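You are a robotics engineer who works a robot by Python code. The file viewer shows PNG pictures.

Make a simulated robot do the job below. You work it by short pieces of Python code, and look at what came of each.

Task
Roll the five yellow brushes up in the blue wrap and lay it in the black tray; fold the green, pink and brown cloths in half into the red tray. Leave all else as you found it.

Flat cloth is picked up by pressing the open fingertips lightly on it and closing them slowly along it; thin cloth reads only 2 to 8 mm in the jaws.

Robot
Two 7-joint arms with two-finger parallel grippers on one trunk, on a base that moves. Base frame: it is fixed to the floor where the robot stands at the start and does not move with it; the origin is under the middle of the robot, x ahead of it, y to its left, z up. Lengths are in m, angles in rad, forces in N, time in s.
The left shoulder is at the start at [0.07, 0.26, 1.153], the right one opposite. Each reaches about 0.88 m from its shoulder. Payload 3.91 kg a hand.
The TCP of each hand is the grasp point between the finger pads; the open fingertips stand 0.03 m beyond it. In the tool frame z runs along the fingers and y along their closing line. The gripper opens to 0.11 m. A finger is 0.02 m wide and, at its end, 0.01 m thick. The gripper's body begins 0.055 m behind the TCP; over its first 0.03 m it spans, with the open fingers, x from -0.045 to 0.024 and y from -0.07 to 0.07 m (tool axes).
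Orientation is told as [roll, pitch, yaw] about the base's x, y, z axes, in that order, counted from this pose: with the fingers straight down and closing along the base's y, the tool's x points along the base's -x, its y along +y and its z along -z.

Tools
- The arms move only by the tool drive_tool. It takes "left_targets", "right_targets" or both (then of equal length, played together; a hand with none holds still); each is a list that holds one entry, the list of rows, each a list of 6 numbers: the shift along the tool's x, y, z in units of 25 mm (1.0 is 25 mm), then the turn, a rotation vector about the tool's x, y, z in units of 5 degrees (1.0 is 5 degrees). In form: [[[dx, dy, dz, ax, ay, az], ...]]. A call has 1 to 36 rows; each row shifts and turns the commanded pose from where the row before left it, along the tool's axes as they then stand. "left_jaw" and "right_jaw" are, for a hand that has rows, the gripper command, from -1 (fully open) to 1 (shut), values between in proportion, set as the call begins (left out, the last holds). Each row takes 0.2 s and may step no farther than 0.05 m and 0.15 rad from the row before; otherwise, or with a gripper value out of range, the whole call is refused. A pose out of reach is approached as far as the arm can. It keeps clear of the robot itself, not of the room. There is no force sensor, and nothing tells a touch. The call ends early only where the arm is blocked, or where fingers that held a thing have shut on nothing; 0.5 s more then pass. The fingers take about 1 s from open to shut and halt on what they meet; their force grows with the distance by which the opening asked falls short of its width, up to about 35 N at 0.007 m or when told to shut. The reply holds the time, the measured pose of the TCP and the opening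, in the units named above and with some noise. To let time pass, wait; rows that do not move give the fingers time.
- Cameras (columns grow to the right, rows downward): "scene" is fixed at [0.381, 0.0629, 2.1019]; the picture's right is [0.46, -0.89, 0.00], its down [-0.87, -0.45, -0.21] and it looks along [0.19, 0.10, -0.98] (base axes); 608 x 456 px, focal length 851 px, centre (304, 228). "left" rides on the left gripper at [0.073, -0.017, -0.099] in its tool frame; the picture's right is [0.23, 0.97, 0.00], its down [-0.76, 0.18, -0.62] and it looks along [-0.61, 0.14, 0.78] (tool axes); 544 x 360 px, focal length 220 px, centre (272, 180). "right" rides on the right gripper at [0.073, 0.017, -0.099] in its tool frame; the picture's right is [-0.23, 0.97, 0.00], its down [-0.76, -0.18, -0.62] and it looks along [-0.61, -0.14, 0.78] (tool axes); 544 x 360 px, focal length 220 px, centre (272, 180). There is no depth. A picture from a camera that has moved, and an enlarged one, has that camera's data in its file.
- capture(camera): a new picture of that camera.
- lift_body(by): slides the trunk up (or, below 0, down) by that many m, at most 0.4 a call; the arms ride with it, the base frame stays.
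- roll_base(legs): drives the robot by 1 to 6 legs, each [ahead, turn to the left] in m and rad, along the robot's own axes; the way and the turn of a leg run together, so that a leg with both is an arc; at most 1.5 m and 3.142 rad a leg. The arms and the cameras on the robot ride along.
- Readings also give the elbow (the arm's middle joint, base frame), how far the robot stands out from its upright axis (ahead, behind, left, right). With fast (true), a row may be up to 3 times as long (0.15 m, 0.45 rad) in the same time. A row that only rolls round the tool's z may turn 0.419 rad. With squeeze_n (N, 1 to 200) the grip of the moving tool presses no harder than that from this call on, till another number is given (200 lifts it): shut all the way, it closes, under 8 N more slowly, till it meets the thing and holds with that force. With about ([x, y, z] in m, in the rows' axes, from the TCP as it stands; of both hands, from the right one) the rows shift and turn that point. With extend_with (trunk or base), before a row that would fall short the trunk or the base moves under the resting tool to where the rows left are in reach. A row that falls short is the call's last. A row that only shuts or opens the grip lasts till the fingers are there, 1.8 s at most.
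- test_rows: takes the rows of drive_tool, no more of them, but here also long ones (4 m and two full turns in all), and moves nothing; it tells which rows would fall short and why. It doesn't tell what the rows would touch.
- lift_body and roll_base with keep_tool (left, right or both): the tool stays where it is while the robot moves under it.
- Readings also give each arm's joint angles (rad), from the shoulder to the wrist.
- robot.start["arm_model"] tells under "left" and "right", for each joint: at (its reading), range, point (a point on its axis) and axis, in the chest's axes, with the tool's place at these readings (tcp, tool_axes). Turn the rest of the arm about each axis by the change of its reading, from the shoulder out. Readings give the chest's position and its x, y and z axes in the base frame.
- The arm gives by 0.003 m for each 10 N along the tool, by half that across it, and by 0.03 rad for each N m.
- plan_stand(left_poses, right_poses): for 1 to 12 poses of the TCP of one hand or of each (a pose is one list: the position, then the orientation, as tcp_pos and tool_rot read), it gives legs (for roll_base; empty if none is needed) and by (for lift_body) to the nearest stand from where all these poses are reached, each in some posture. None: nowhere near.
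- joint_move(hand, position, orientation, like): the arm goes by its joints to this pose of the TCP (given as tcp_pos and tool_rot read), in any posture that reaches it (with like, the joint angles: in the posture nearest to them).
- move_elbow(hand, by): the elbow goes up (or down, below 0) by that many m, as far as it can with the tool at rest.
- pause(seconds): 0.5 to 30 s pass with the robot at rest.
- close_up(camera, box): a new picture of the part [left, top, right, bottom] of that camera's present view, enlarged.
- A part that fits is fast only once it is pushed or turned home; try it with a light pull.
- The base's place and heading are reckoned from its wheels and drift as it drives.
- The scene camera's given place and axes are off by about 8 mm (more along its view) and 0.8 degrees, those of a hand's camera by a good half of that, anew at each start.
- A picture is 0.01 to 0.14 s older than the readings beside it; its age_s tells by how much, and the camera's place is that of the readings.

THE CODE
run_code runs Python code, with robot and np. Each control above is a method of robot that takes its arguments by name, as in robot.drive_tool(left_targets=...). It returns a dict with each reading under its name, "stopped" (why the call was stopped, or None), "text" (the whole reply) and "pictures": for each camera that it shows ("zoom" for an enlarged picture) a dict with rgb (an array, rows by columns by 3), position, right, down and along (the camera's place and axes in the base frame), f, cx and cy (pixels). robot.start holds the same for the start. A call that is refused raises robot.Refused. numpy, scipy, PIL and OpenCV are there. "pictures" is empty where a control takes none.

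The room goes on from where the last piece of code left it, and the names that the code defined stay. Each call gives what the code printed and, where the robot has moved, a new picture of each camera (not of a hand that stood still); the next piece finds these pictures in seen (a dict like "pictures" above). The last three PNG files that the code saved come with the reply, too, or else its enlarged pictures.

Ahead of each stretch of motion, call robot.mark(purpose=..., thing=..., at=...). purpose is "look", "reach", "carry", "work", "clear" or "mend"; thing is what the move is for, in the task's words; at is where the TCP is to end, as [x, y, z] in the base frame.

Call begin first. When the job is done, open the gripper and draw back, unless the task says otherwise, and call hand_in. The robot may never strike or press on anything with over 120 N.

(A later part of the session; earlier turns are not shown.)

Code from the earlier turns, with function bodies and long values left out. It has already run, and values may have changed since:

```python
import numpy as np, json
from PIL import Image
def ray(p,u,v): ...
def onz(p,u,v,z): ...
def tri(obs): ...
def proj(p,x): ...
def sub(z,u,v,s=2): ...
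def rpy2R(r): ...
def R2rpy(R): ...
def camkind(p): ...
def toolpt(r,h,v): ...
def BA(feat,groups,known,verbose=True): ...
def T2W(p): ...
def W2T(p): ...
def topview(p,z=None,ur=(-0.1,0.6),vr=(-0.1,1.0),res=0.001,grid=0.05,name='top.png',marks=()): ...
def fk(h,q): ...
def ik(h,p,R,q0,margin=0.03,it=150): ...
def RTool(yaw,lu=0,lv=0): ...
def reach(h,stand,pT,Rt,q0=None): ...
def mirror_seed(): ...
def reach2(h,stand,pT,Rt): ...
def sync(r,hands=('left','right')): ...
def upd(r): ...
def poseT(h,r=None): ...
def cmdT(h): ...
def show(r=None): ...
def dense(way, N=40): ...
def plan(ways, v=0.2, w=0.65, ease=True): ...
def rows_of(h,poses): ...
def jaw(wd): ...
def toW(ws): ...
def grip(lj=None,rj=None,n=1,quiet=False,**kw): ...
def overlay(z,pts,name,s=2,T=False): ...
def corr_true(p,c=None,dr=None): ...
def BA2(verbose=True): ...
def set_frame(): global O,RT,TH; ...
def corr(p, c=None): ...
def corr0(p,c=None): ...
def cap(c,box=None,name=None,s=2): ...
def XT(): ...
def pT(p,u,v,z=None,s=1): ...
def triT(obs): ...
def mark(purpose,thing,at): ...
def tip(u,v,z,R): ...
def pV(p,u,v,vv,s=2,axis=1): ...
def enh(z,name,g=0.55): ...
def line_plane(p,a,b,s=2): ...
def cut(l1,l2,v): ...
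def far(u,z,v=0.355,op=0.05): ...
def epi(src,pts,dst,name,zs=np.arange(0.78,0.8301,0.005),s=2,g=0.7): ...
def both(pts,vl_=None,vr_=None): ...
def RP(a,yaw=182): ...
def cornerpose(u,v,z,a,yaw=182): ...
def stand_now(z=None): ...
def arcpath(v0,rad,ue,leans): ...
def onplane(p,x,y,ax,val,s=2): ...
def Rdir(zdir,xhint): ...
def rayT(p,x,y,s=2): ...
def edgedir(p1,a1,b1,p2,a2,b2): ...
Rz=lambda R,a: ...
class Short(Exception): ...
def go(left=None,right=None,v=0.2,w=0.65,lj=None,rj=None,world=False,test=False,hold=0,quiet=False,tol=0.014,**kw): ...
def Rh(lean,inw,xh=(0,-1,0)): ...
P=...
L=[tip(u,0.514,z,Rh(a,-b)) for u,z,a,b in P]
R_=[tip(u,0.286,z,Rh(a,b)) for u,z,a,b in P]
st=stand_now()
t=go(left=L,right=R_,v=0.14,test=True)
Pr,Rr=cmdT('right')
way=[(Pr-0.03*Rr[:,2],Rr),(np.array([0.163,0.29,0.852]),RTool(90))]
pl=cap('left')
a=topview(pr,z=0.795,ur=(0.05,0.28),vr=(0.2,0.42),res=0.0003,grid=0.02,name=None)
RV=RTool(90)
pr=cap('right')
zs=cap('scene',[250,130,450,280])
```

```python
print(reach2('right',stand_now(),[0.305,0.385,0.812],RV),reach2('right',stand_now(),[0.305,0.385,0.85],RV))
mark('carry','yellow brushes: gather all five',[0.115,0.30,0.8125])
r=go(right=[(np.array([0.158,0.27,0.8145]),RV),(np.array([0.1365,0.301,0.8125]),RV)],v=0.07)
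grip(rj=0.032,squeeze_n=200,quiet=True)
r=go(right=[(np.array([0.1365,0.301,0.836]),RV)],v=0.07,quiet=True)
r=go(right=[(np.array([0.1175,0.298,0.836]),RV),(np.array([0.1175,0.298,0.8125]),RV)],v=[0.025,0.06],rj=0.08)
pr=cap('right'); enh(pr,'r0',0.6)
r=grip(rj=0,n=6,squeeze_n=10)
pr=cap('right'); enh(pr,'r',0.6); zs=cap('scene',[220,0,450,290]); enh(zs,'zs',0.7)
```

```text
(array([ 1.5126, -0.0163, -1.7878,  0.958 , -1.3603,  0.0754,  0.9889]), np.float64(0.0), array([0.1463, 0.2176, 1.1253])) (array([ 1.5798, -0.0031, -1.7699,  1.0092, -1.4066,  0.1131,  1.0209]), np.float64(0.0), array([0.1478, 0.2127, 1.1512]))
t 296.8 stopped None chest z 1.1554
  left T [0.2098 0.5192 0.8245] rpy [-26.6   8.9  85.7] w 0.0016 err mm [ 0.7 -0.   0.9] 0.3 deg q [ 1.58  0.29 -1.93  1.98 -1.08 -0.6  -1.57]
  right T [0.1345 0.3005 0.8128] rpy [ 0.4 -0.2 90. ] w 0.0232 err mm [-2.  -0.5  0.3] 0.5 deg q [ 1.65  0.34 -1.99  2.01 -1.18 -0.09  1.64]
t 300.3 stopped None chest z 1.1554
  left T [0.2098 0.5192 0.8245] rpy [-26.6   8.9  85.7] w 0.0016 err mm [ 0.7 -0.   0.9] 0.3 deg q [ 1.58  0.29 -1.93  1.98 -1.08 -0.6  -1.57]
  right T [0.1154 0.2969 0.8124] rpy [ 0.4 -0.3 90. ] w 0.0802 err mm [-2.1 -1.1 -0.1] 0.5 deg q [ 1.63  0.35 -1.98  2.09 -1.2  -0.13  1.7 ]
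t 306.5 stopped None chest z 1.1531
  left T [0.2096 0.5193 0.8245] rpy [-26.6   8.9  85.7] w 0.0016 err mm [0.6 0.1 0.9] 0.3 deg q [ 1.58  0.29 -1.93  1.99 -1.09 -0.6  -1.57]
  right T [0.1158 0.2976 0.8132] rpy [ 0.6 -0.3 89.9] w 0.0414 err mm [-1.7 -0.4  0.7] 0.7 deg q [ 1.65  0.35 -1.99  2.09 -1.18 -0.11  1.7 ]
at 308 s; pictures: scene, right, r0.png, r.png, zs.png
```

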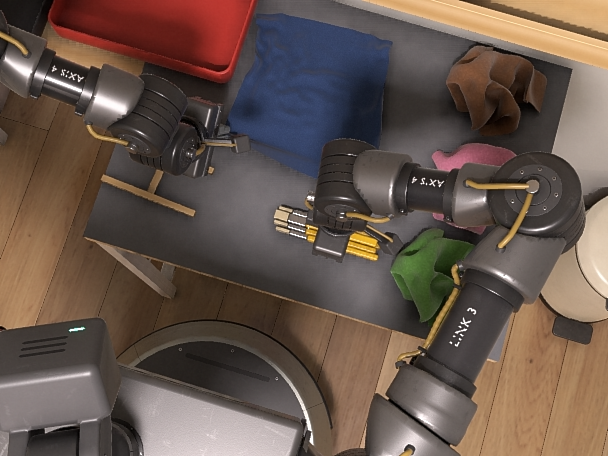

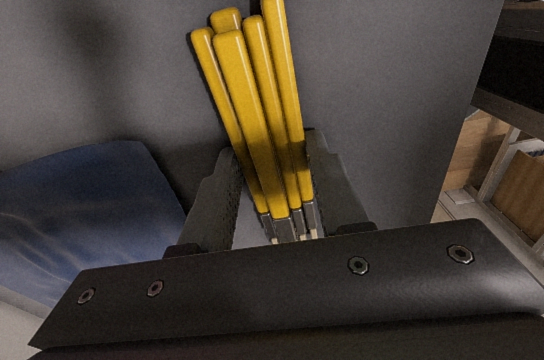

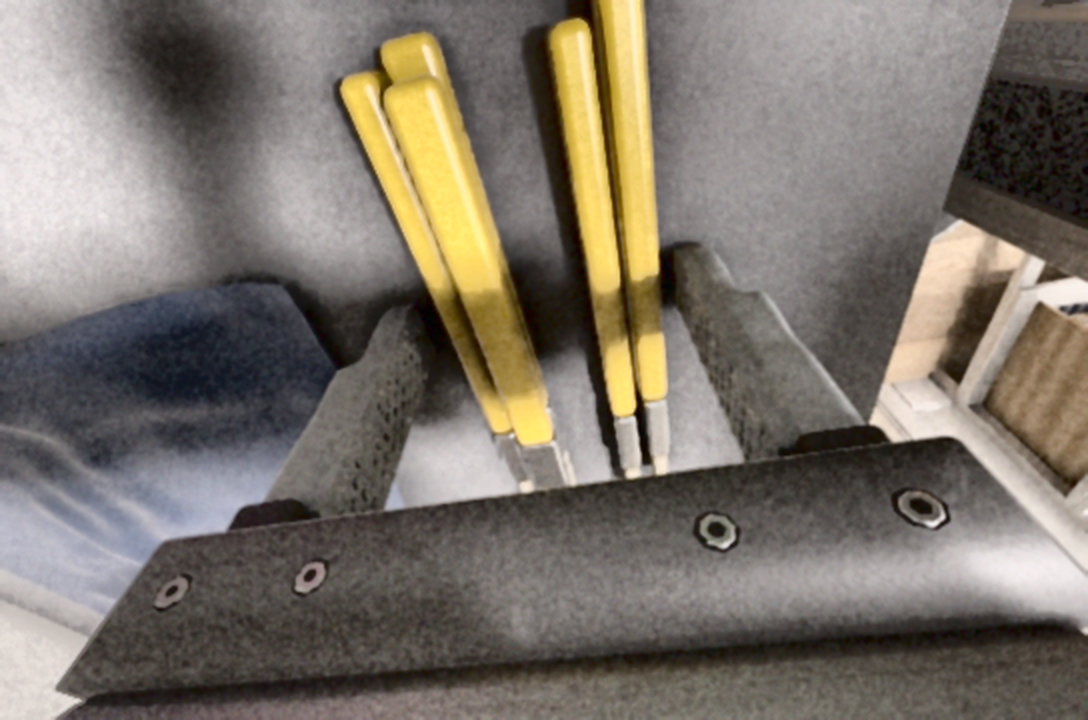

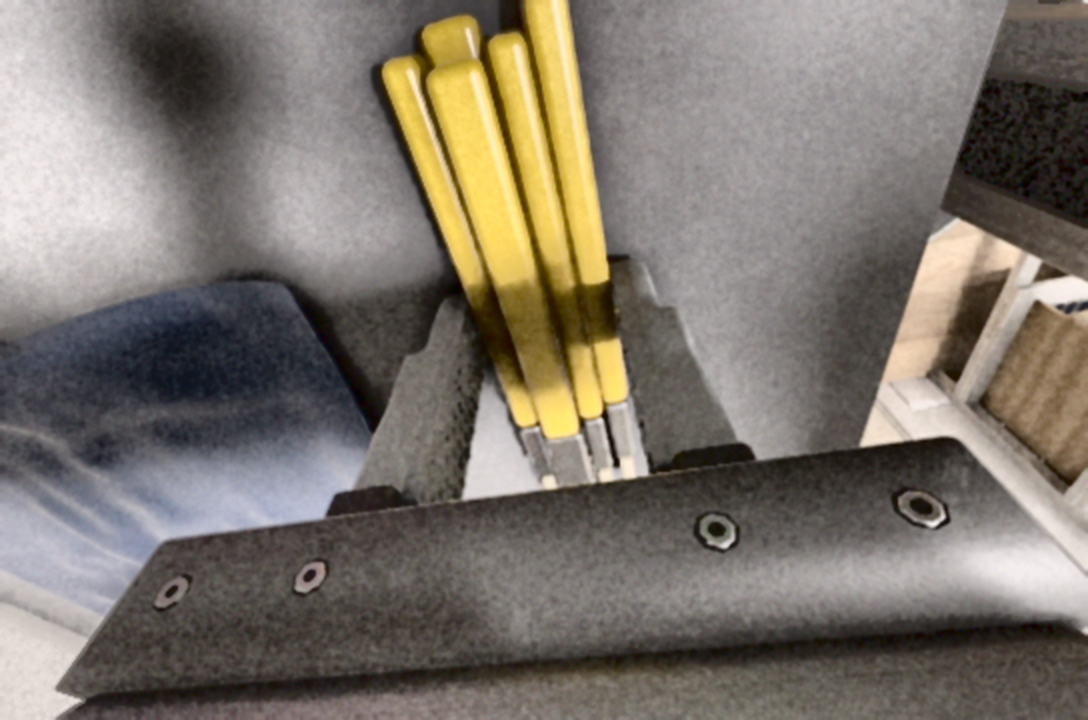

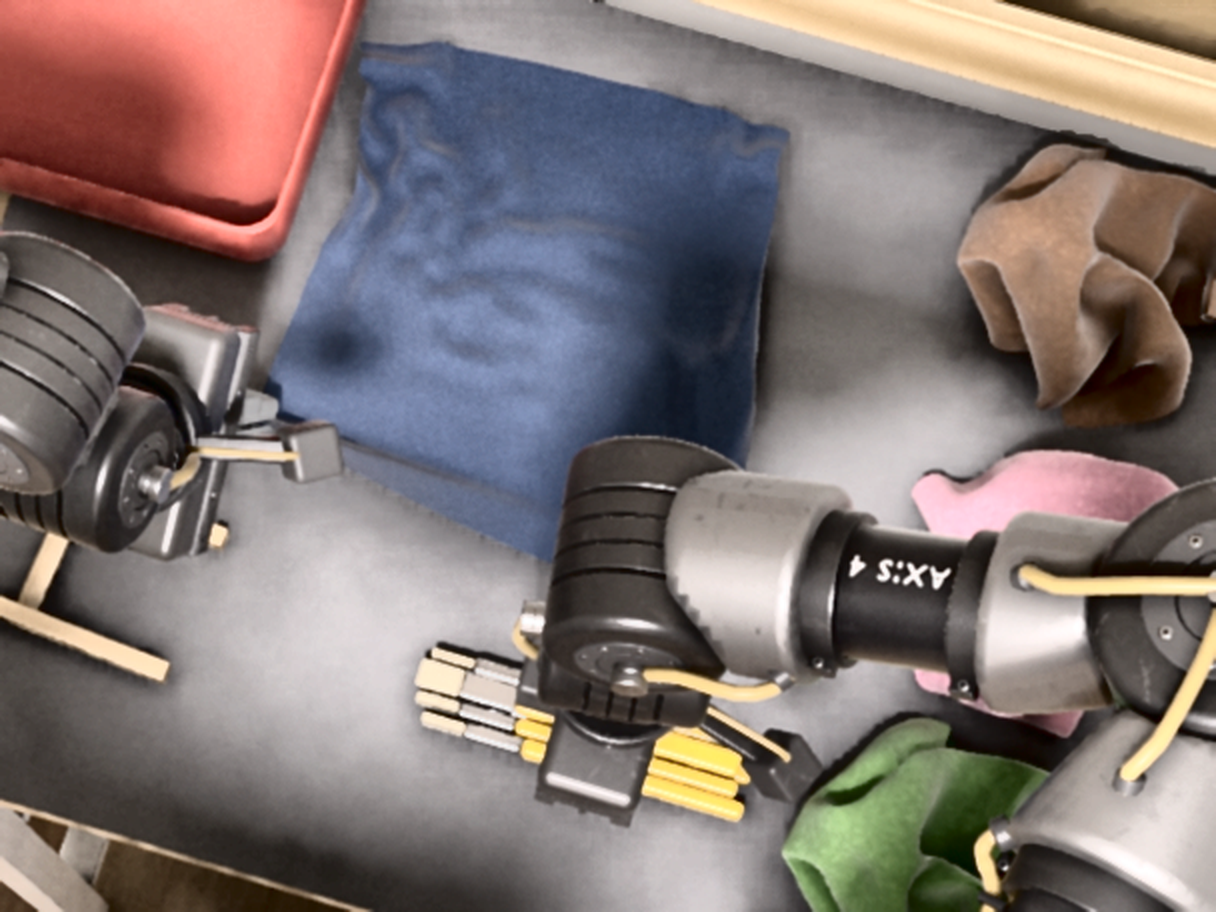

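```python
topview(zs,z=0.782,ur=(0.05,0.5),vr=(0.18,0.56),res=0.0005,grid=0.02,name='top.png')
mark('carry','the five yellow brushes onto the blue wrap',[0.29,0.38,0.814])
r=go(right=[(np.array([0.1175,0.298,0.822]),RV),(np.array([0.125,0.30,0.84]),RV)],v=[0.025,0.05])
pr=cap('right'); enh(pr,'r',0.6)
```

```text
t 309.4 stopped None chest z 1.1531
  left T [0.2099 0.5193 0.8244] rpy [-26.6   8.9  85.7] w 0.0016 err mm [0.8 0.  0.8] 0.3 deg q [ 1.58  0.29 -1.93  1.99 -1.09 -0.6  -1.57]
  right T [0.1231 0.299  0.8403] rpy [ 0.6 -0.3 90. ] w 0.0412 err mm [-1.9 -1.   0.3] 0.6 deg q [ 1.71  0.35 -1.96  2.1  -1.2  -0.04  1.71]
at 310 s; pictures: scene, right, top.png, r.png
```

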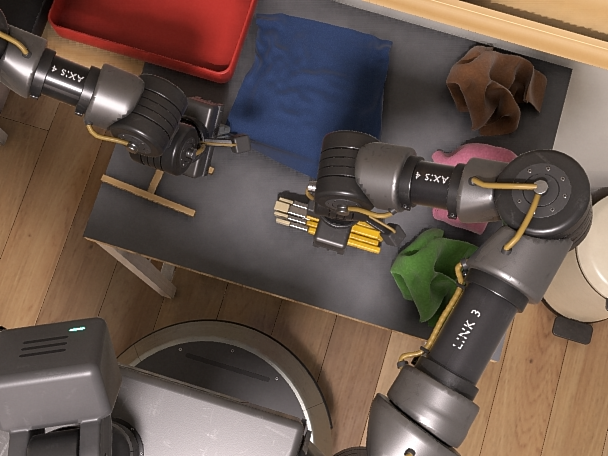

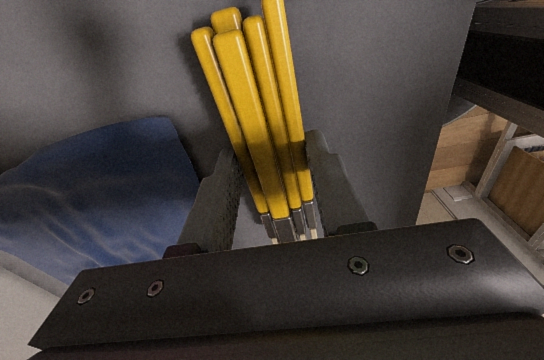

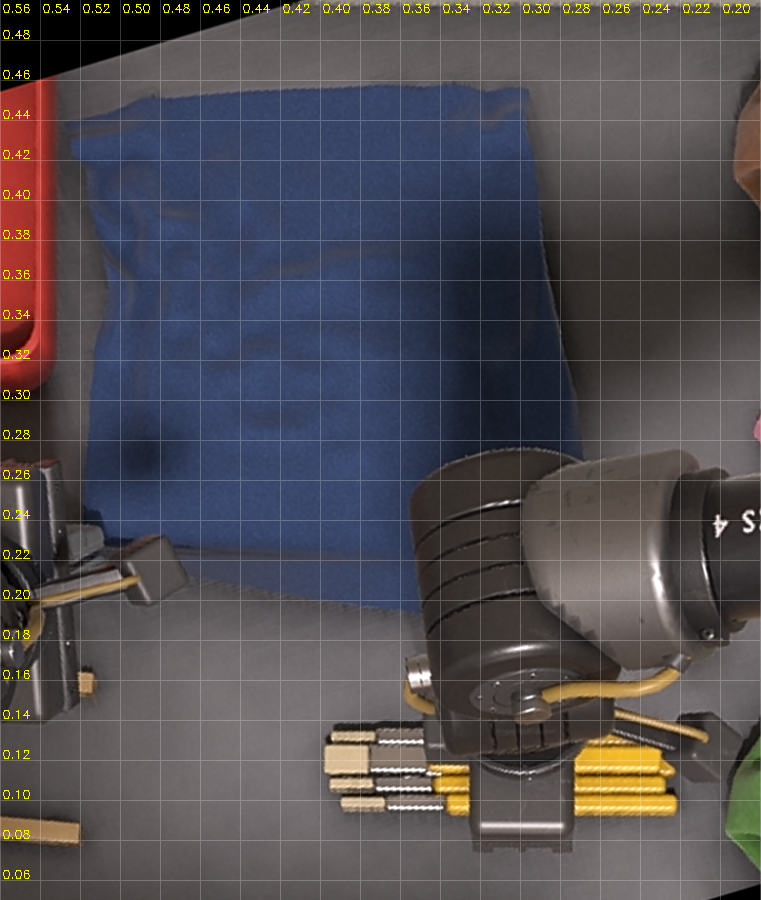

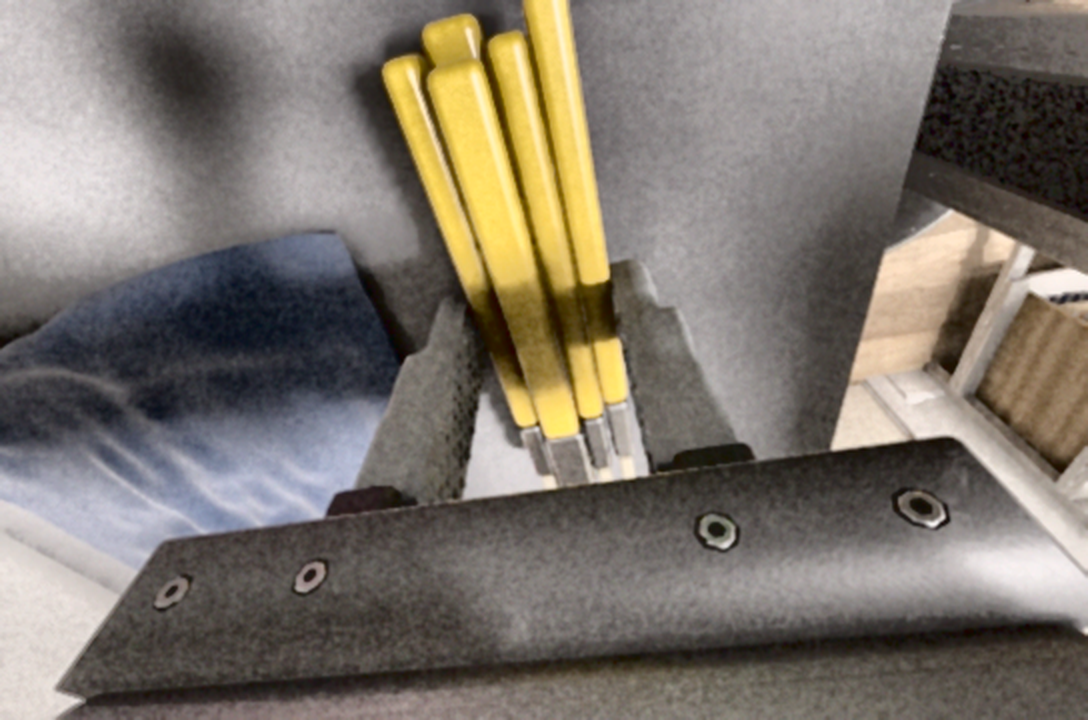

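```python
way=[(np.array([0.235,0.315,0.845]),RV),(np.array([0.285,0.365,0.84]),RV),(np.array([0.2895,0.381,0.826]),RV),(np.array([0.2895,0.381,0.8145]),RV)]
t=go(right=way,v=0.1,test=True)
if 'every row' in t['text']:
    r=go(right=way,v=[0.12,0.12,0.07,0.03])
    r=grip(rj=0.047,squeeze_n=200)
    pr=cap('right'); enh(pr,'r',0.6); pl=cap('left'); enh(pl,'l',0.6); zs=cap('scene',[200,0,450,200]); enh(zs,'zs',0.7)
```

```text
12 rows: every row is in reach
t 314.7 stopped None chest z 1.1529
  left T [0.2099 0.5193 0.8244] rpy [-26.5   8.9  85.7] w 0.0016 err mm [0.8 0.  0.8] 0.2 deg q [ 1.58  0.29 -1.93  1.99 -1.09 -0.6  -1.56]
  right T [0.2879 0.38   0.814 ] rpy [ 0.6 -0.2 90. ] w 0.0412 err mm [-1.6 -1.  -0.5] 0.6 deg q [ 1.63  0.01 -2.04  1.18 -1.16  0.24  1.2 ]
t 315.6 stopped None chest z 1.1529
  left T [0.2098 0.5193 0.8244] rpy [-26.6   8.9  85.7] w 0.0016 err mm [0.7 0.1 0.8] 0.3 deg q [ 1.58  0.29 -1.93  1.99 -1.09 -0.6  -1.56]
  right T [0.288  0.3799 0.8138] rpy [ 0.6 -0.3 90. ] w 0.0472 err mm [-1.5 -1.1 -0.7] 0.6 deg q [ 1.63  0.01 -2.04  1.18 -1.16  0.24  1.2 ]
at 316 s; pictures: scene, right, r.png, l.png, zs.png
```

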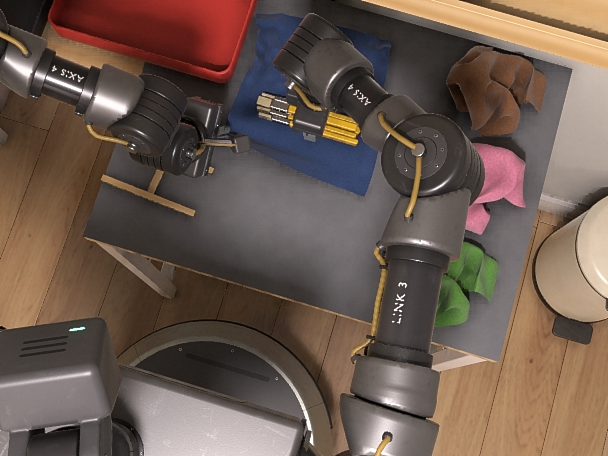

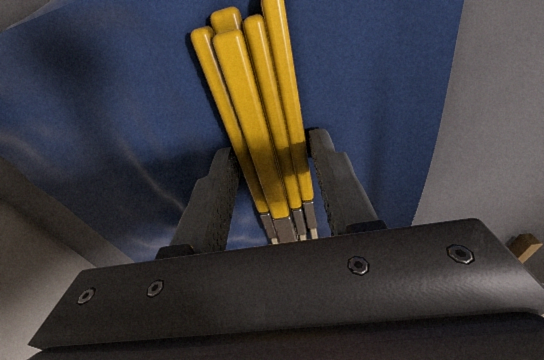

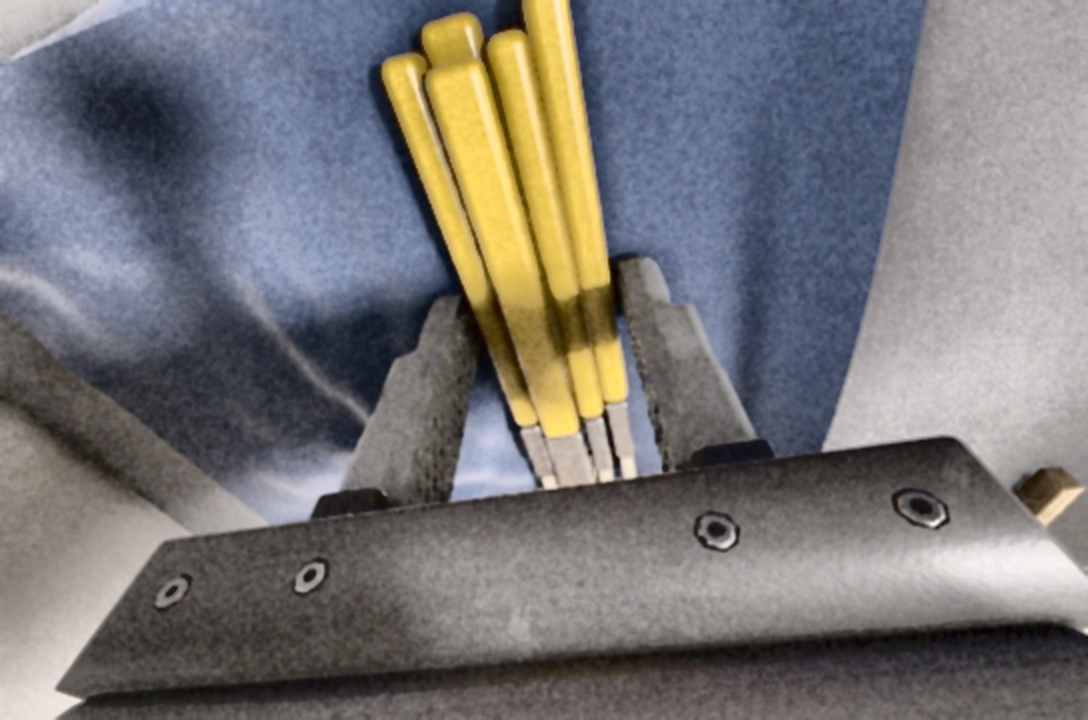

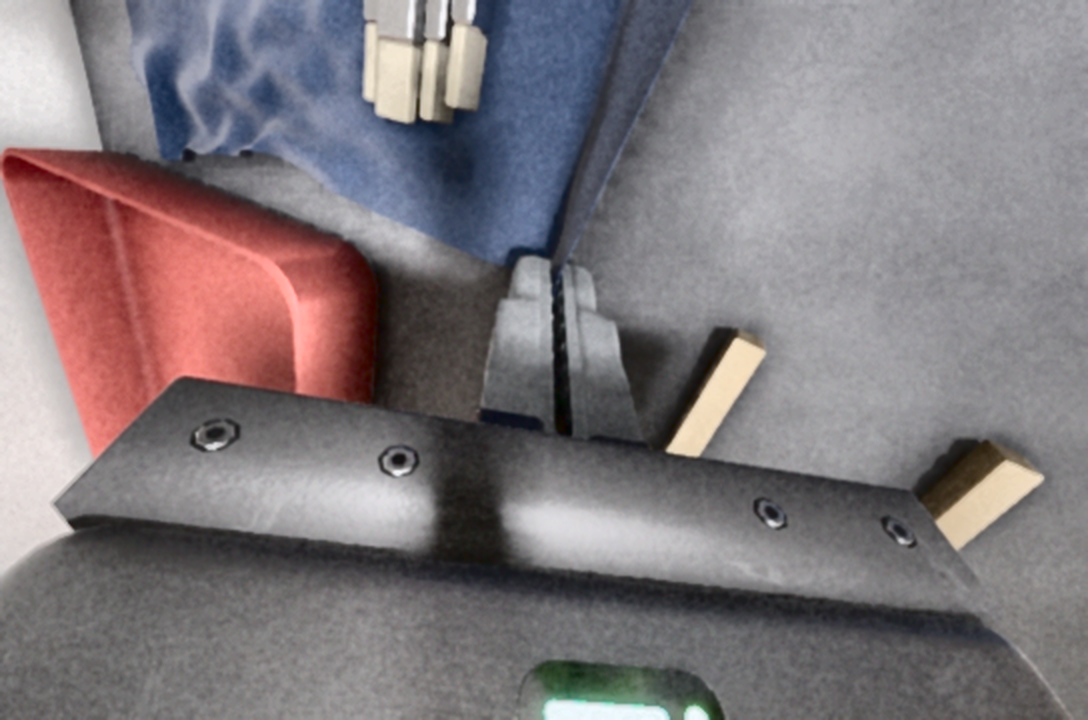

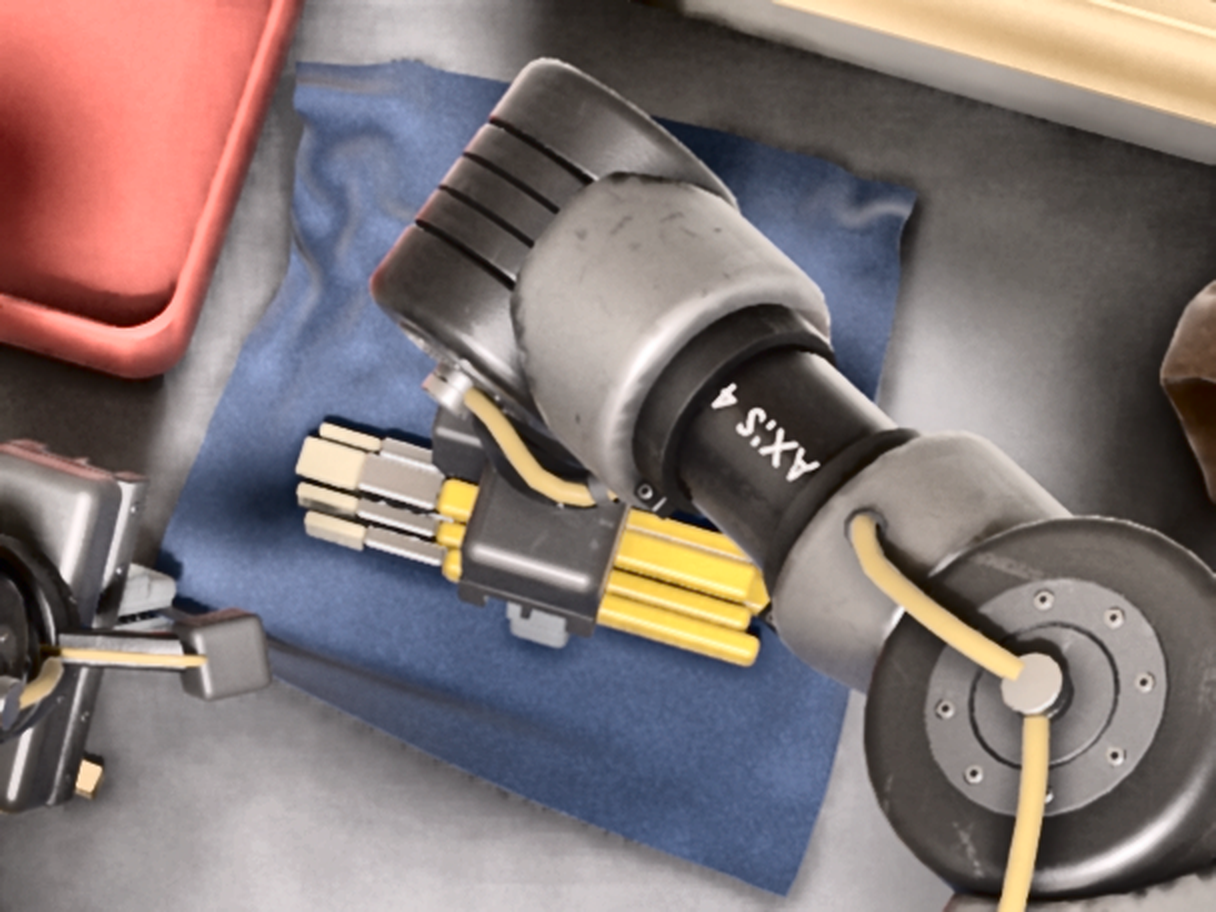

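```python
c=pT(zs,790,895,0.781,2); print('corner',c.round(4), pT(zs,600,812,0.781,2).round(4), pT(zs,845,695,0.781,2).round(4))
Rp=cornerpose(c[0]+0.007,c[1]+0.029,0.7796,12); Rhv=(Rp[0]+[0,0,0.02],Rp[1])
way=[(np.array([0.2895,0.381,0.85]),RV),(np.array([0.235,0.33,0.86]),RTool(135,6)),Rhv,Rp]
t=go(right=way,v=0.15,test=True)
if 'every row' in t['text']:
    mark('reach','blue wrap: near right corner',Rp[0])
    r=go(right=way[:1],v=0.08,quiet=True)
    r=go(right=way[1:],v=[0.15,0.15,0.04],rj=0.036)
    r=grip(rj=0,n=10,squeeze_n=7.5)
    pr=cap('right'); enh(pr,'r',0.6); zs=cap('scene',[200,0,450,220]); enh(zs,'zs',0.7)
    topview(zs,z=0.785,ur=(0.14,0.48),vr=(0.22,0.56),res=0.0004,grid=0.02,name='top.png')
```

```text
corner [0.1891 0.2686 0.781 ] [0.1988 0.3409 0.781 ] [0.265  0.2698 0.781 ]
16 rows: every row is in reach
t 320.2 stopped None chest z 1.154
  left T [0.2095 0.5192 0.8247] rpy [-26.6   8.9  85.7] w 0.0016 err mm [0.4 0.  1.1] 0.3 deg q [ 1.58  0.29 -1.93  1.99 -1.09 -0.6  -1.57]
  right T [0.1971 0.2968 0.8125] rpy [   0.    11.9 -178.1] w 0.0362 err mm [-2.6 -0.9  1.5] 0.1 deg q [ 1.76  0.28 -2.19  1.94 -0.98 -0.23 -0.01]
t 324.9 stopped None chest z 1.1539
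  left T [0.2093 0.5178 0.8244] rpy [-26.5   9.1  85.6] w 0.0016 err mm [ 0.3 -1.4  0.8] 0.2 deg q [ 1.58  0.29 -1.93  1.99 -1.08 -0.6  -1.57]
  right T [0.1974 0.2992 0.8127] rpy [  -0.4   11.7 -178.3] w 0.0048 err mm [-2.3  1.5  1.7] 0.6 deg q [ 1.76  0.28 -2.18  1.94 -0.98 -0.23 -0.  ]
at 325 s; pictures: scene, right, r.png, zs.png, top.png
```

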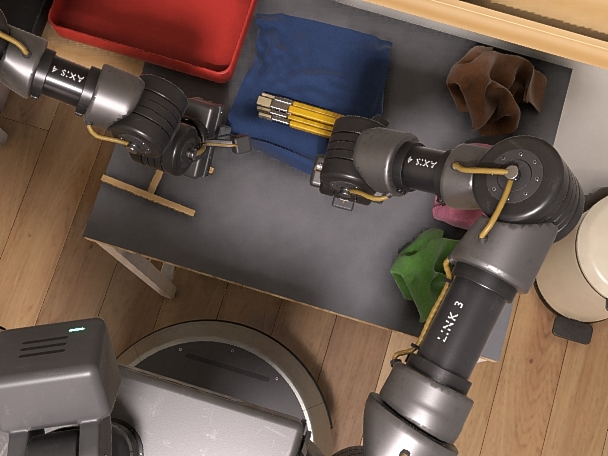

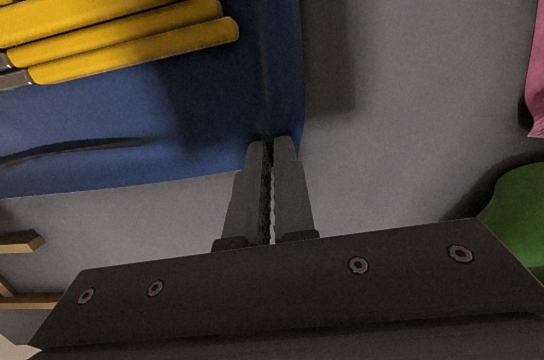

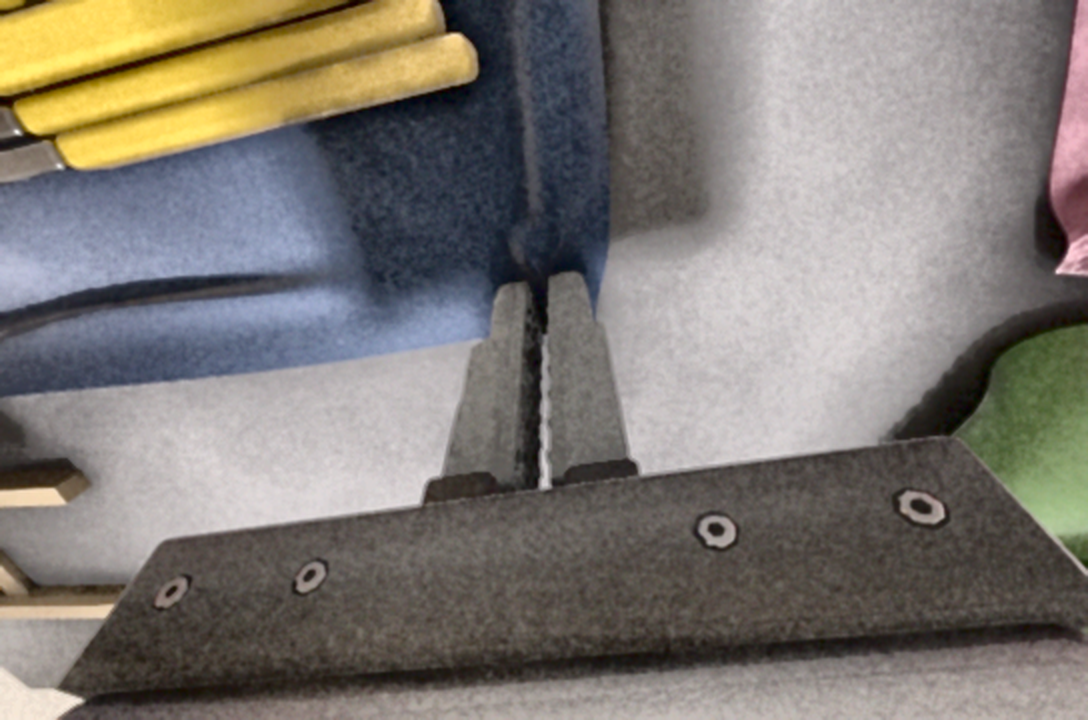

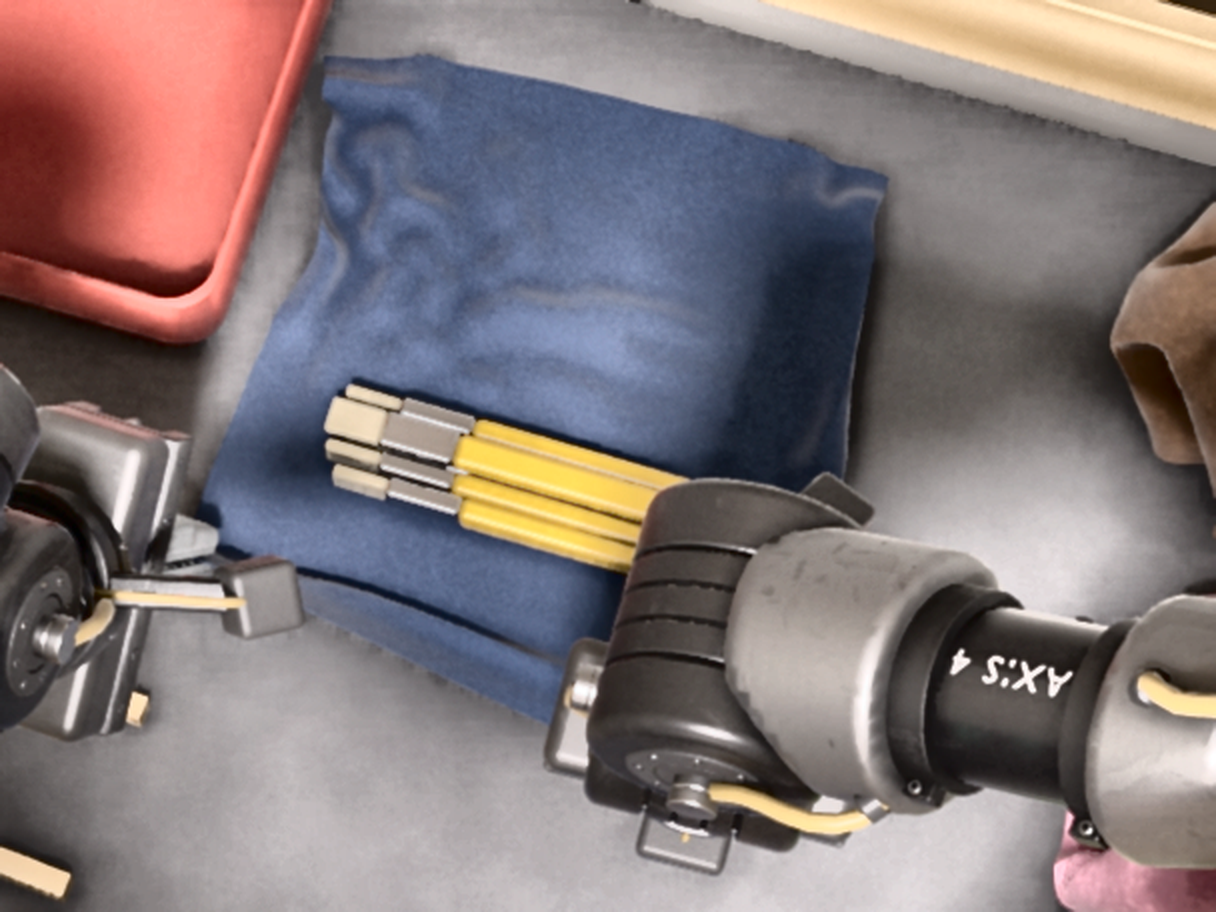

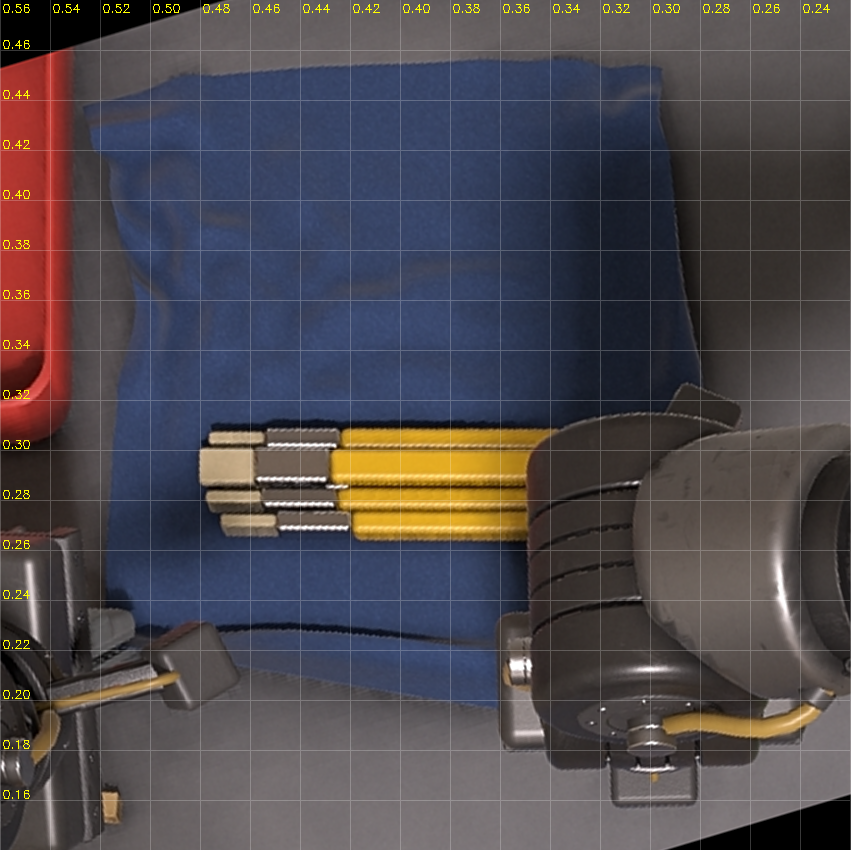

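```python
L=[tip(0.213,0.507,0.795,Rh(26,-8)),tip(0.16,0.475,0.793,Rh(26,-6)),tip(0.095,0.468,0.793,Rh(26,-4))]
R_=[tip(0.199,0.295,0.789,RP(12)),tip(0.146,0.264,0.789,RP(13)),tip(0.082,0.257,0.789,RP(14))]
t=go(left=L,right=R_,v=0.07,test=True)
if 'every row' in t['text']:
    mark('work','blue wrap: slide it toward the front of the table',[0.08,0.36,0.82])
    r=go(left=L,right=R_,v=[0.03,0.07,0.07],lj=0,rj=0,squeeze_n=13)
    pr=cap('right'); enh(pr,'r',0.6); pl=cap('left'); enh(pl,'l',0.6); zs=cap('scene',[200,60,450,280])
    topview(zs,z=0.788,ur=(0.02,0.36),vr=(0.18,0.52),res=0.0004,grid=0.02,name='top.png')
```

```text
12 rows: every row is in reach
t 328.0 stopped None chest z 1.1529
  left T [0.0829 0.4694 0.8203] rpy [-26.2   3.9  88.4] w 0.0016 err mm [ 1.  -0.7  0.4] 0.4 deg q [ 1.75 -0.24 -2.16  2.24 -1.27 -0.59 -0.67]
  right T [0.073  0.2567 0.8187] rpy [  -0.3   13.5 -177.9] w 0.0018 err mm [-1.8 -0.   0.6] 0.6 deg q [ 1.74  0.31 -2.21  2.44 -1.14 -0.54  0.42]
at 328 s; pictures: scene, right, left, r.png, l.png, top.png
```

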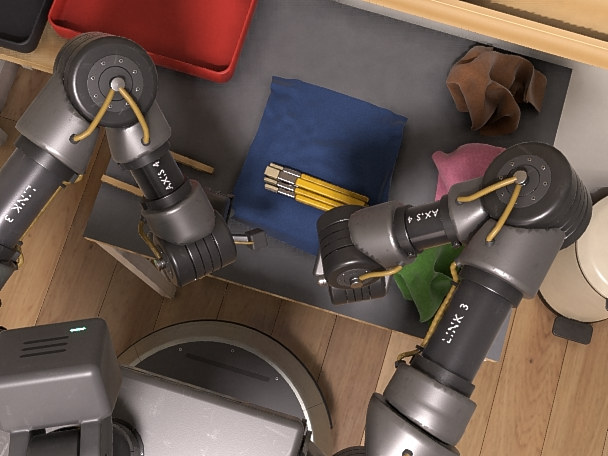

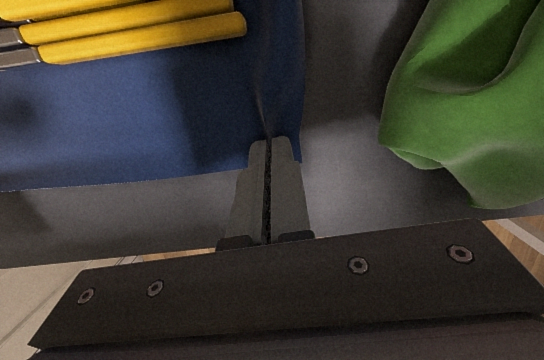

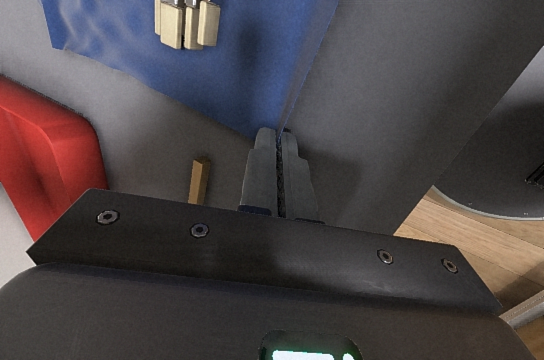

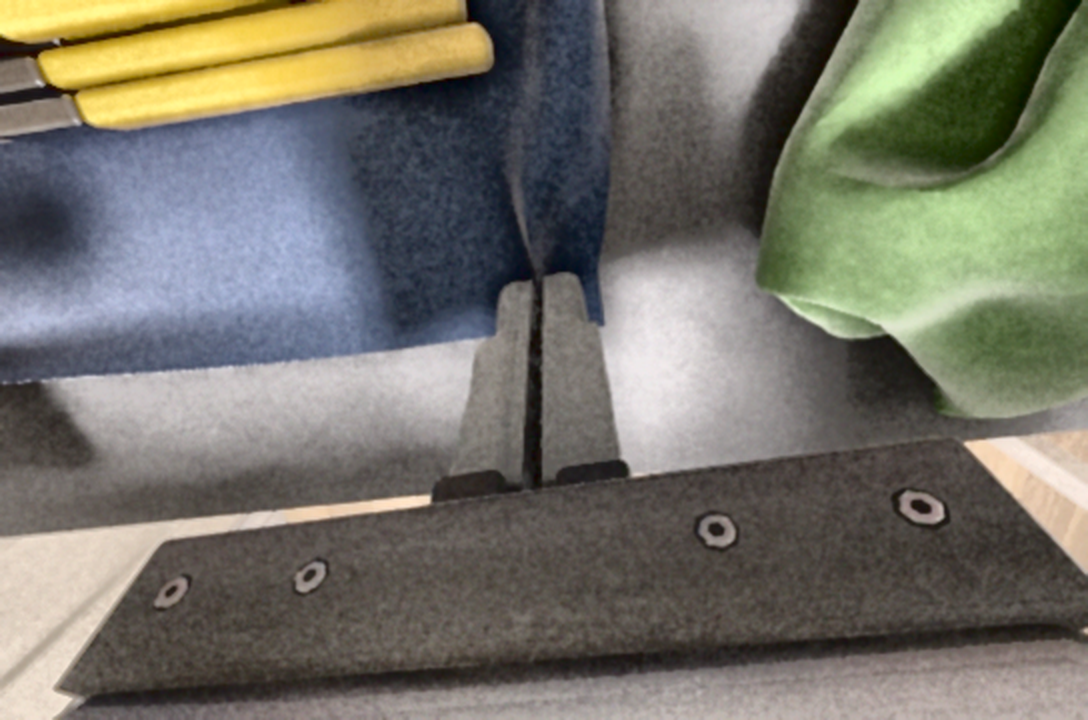

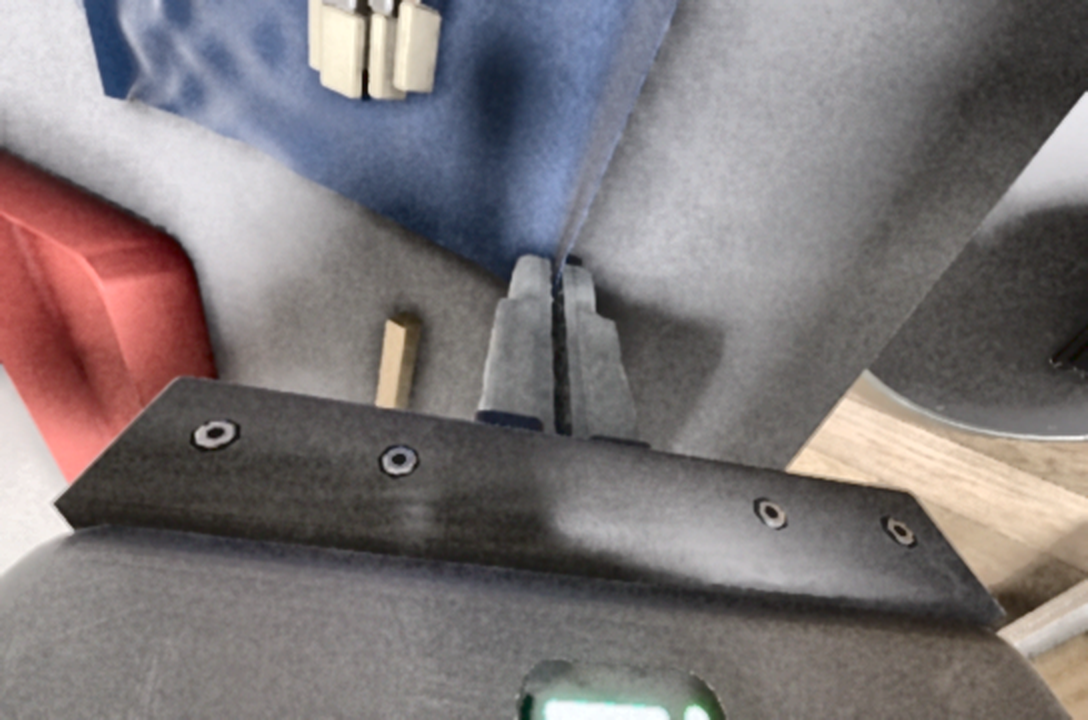

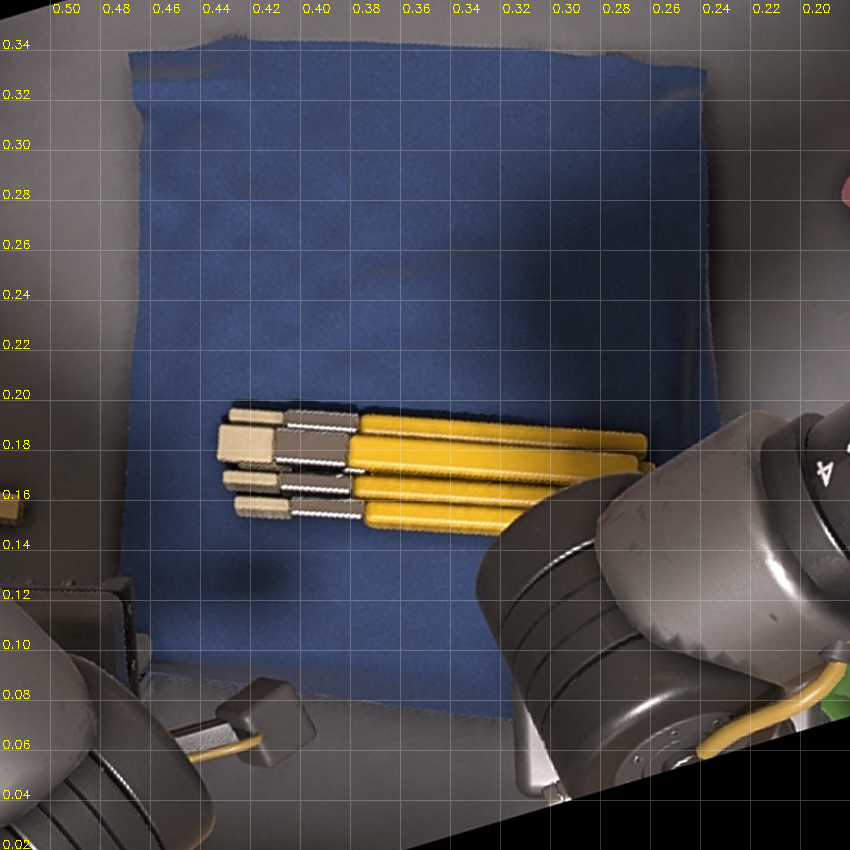

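```python
def flap(h0,rad,v0,dv):
    return [(h0-rad*0.8,v0+dv*0.3,0.782+rad*0.55),(h0-rad*0.38,v0+dv*0.7,0.782+rad*0.9),(h0+0.004,v0+dv,0.782+rad*0.97),(h0+0.026,v0+dv,0.832),(h0+0.040,v0+dv,0.814)]
L=[tip(u,v,z,Rh(a,-3)) for (u,v,z),a in zip(flap(0.154,0.059,0.468,-0.003),[18,6,-6,-17,-24])]
R_=[tip(u,v,z,RP(a)) for (u,v,z),a in zip(flap(0.145,0.061,0.257,-0.004),[9,0,-10,-20,-25])]
t=go(left=L,right=R_,v=0.08,test=True)
if 'every row' in t['text']:
    mark('work','blue wrap: fold the near flap over the brushes',[0.2,0.36,0.84])
    r=go(left=L,right=R_,v=0.08)
    pr=cap('right'); enh(pr,'r',0.6); pl=cap('left'); enh(pl,'l',0.6); zs=cap('scene',[210,80,440,260]); enh(zs,'zs',0.7)
```

```text
11 rows: every row is in reach
t 330.7 stopped None chest z 1.1529
  left T [0.2064 0.466  0.8426] rpy [23.9  2.9 91.3] w 0.0016 err mm [ 0.3 -0.5  1.2] 0.3 deg q [ 1.7  -0.09 -2.15  1.17 -1.13  0.76 -1.86]
  right T [0.1953 0.2537 0.8415] rpy [  -0.4  -25.3 -177.9] w 0.0018 err mm [-2.4  0.3  0.3] 0.5 deg q [ 1.76  0.24 -2.22  1.45 -1.18  0.65 -0.47]
at 331 s; pictures: scene, right, left, r.png, l.png, zs.png
```

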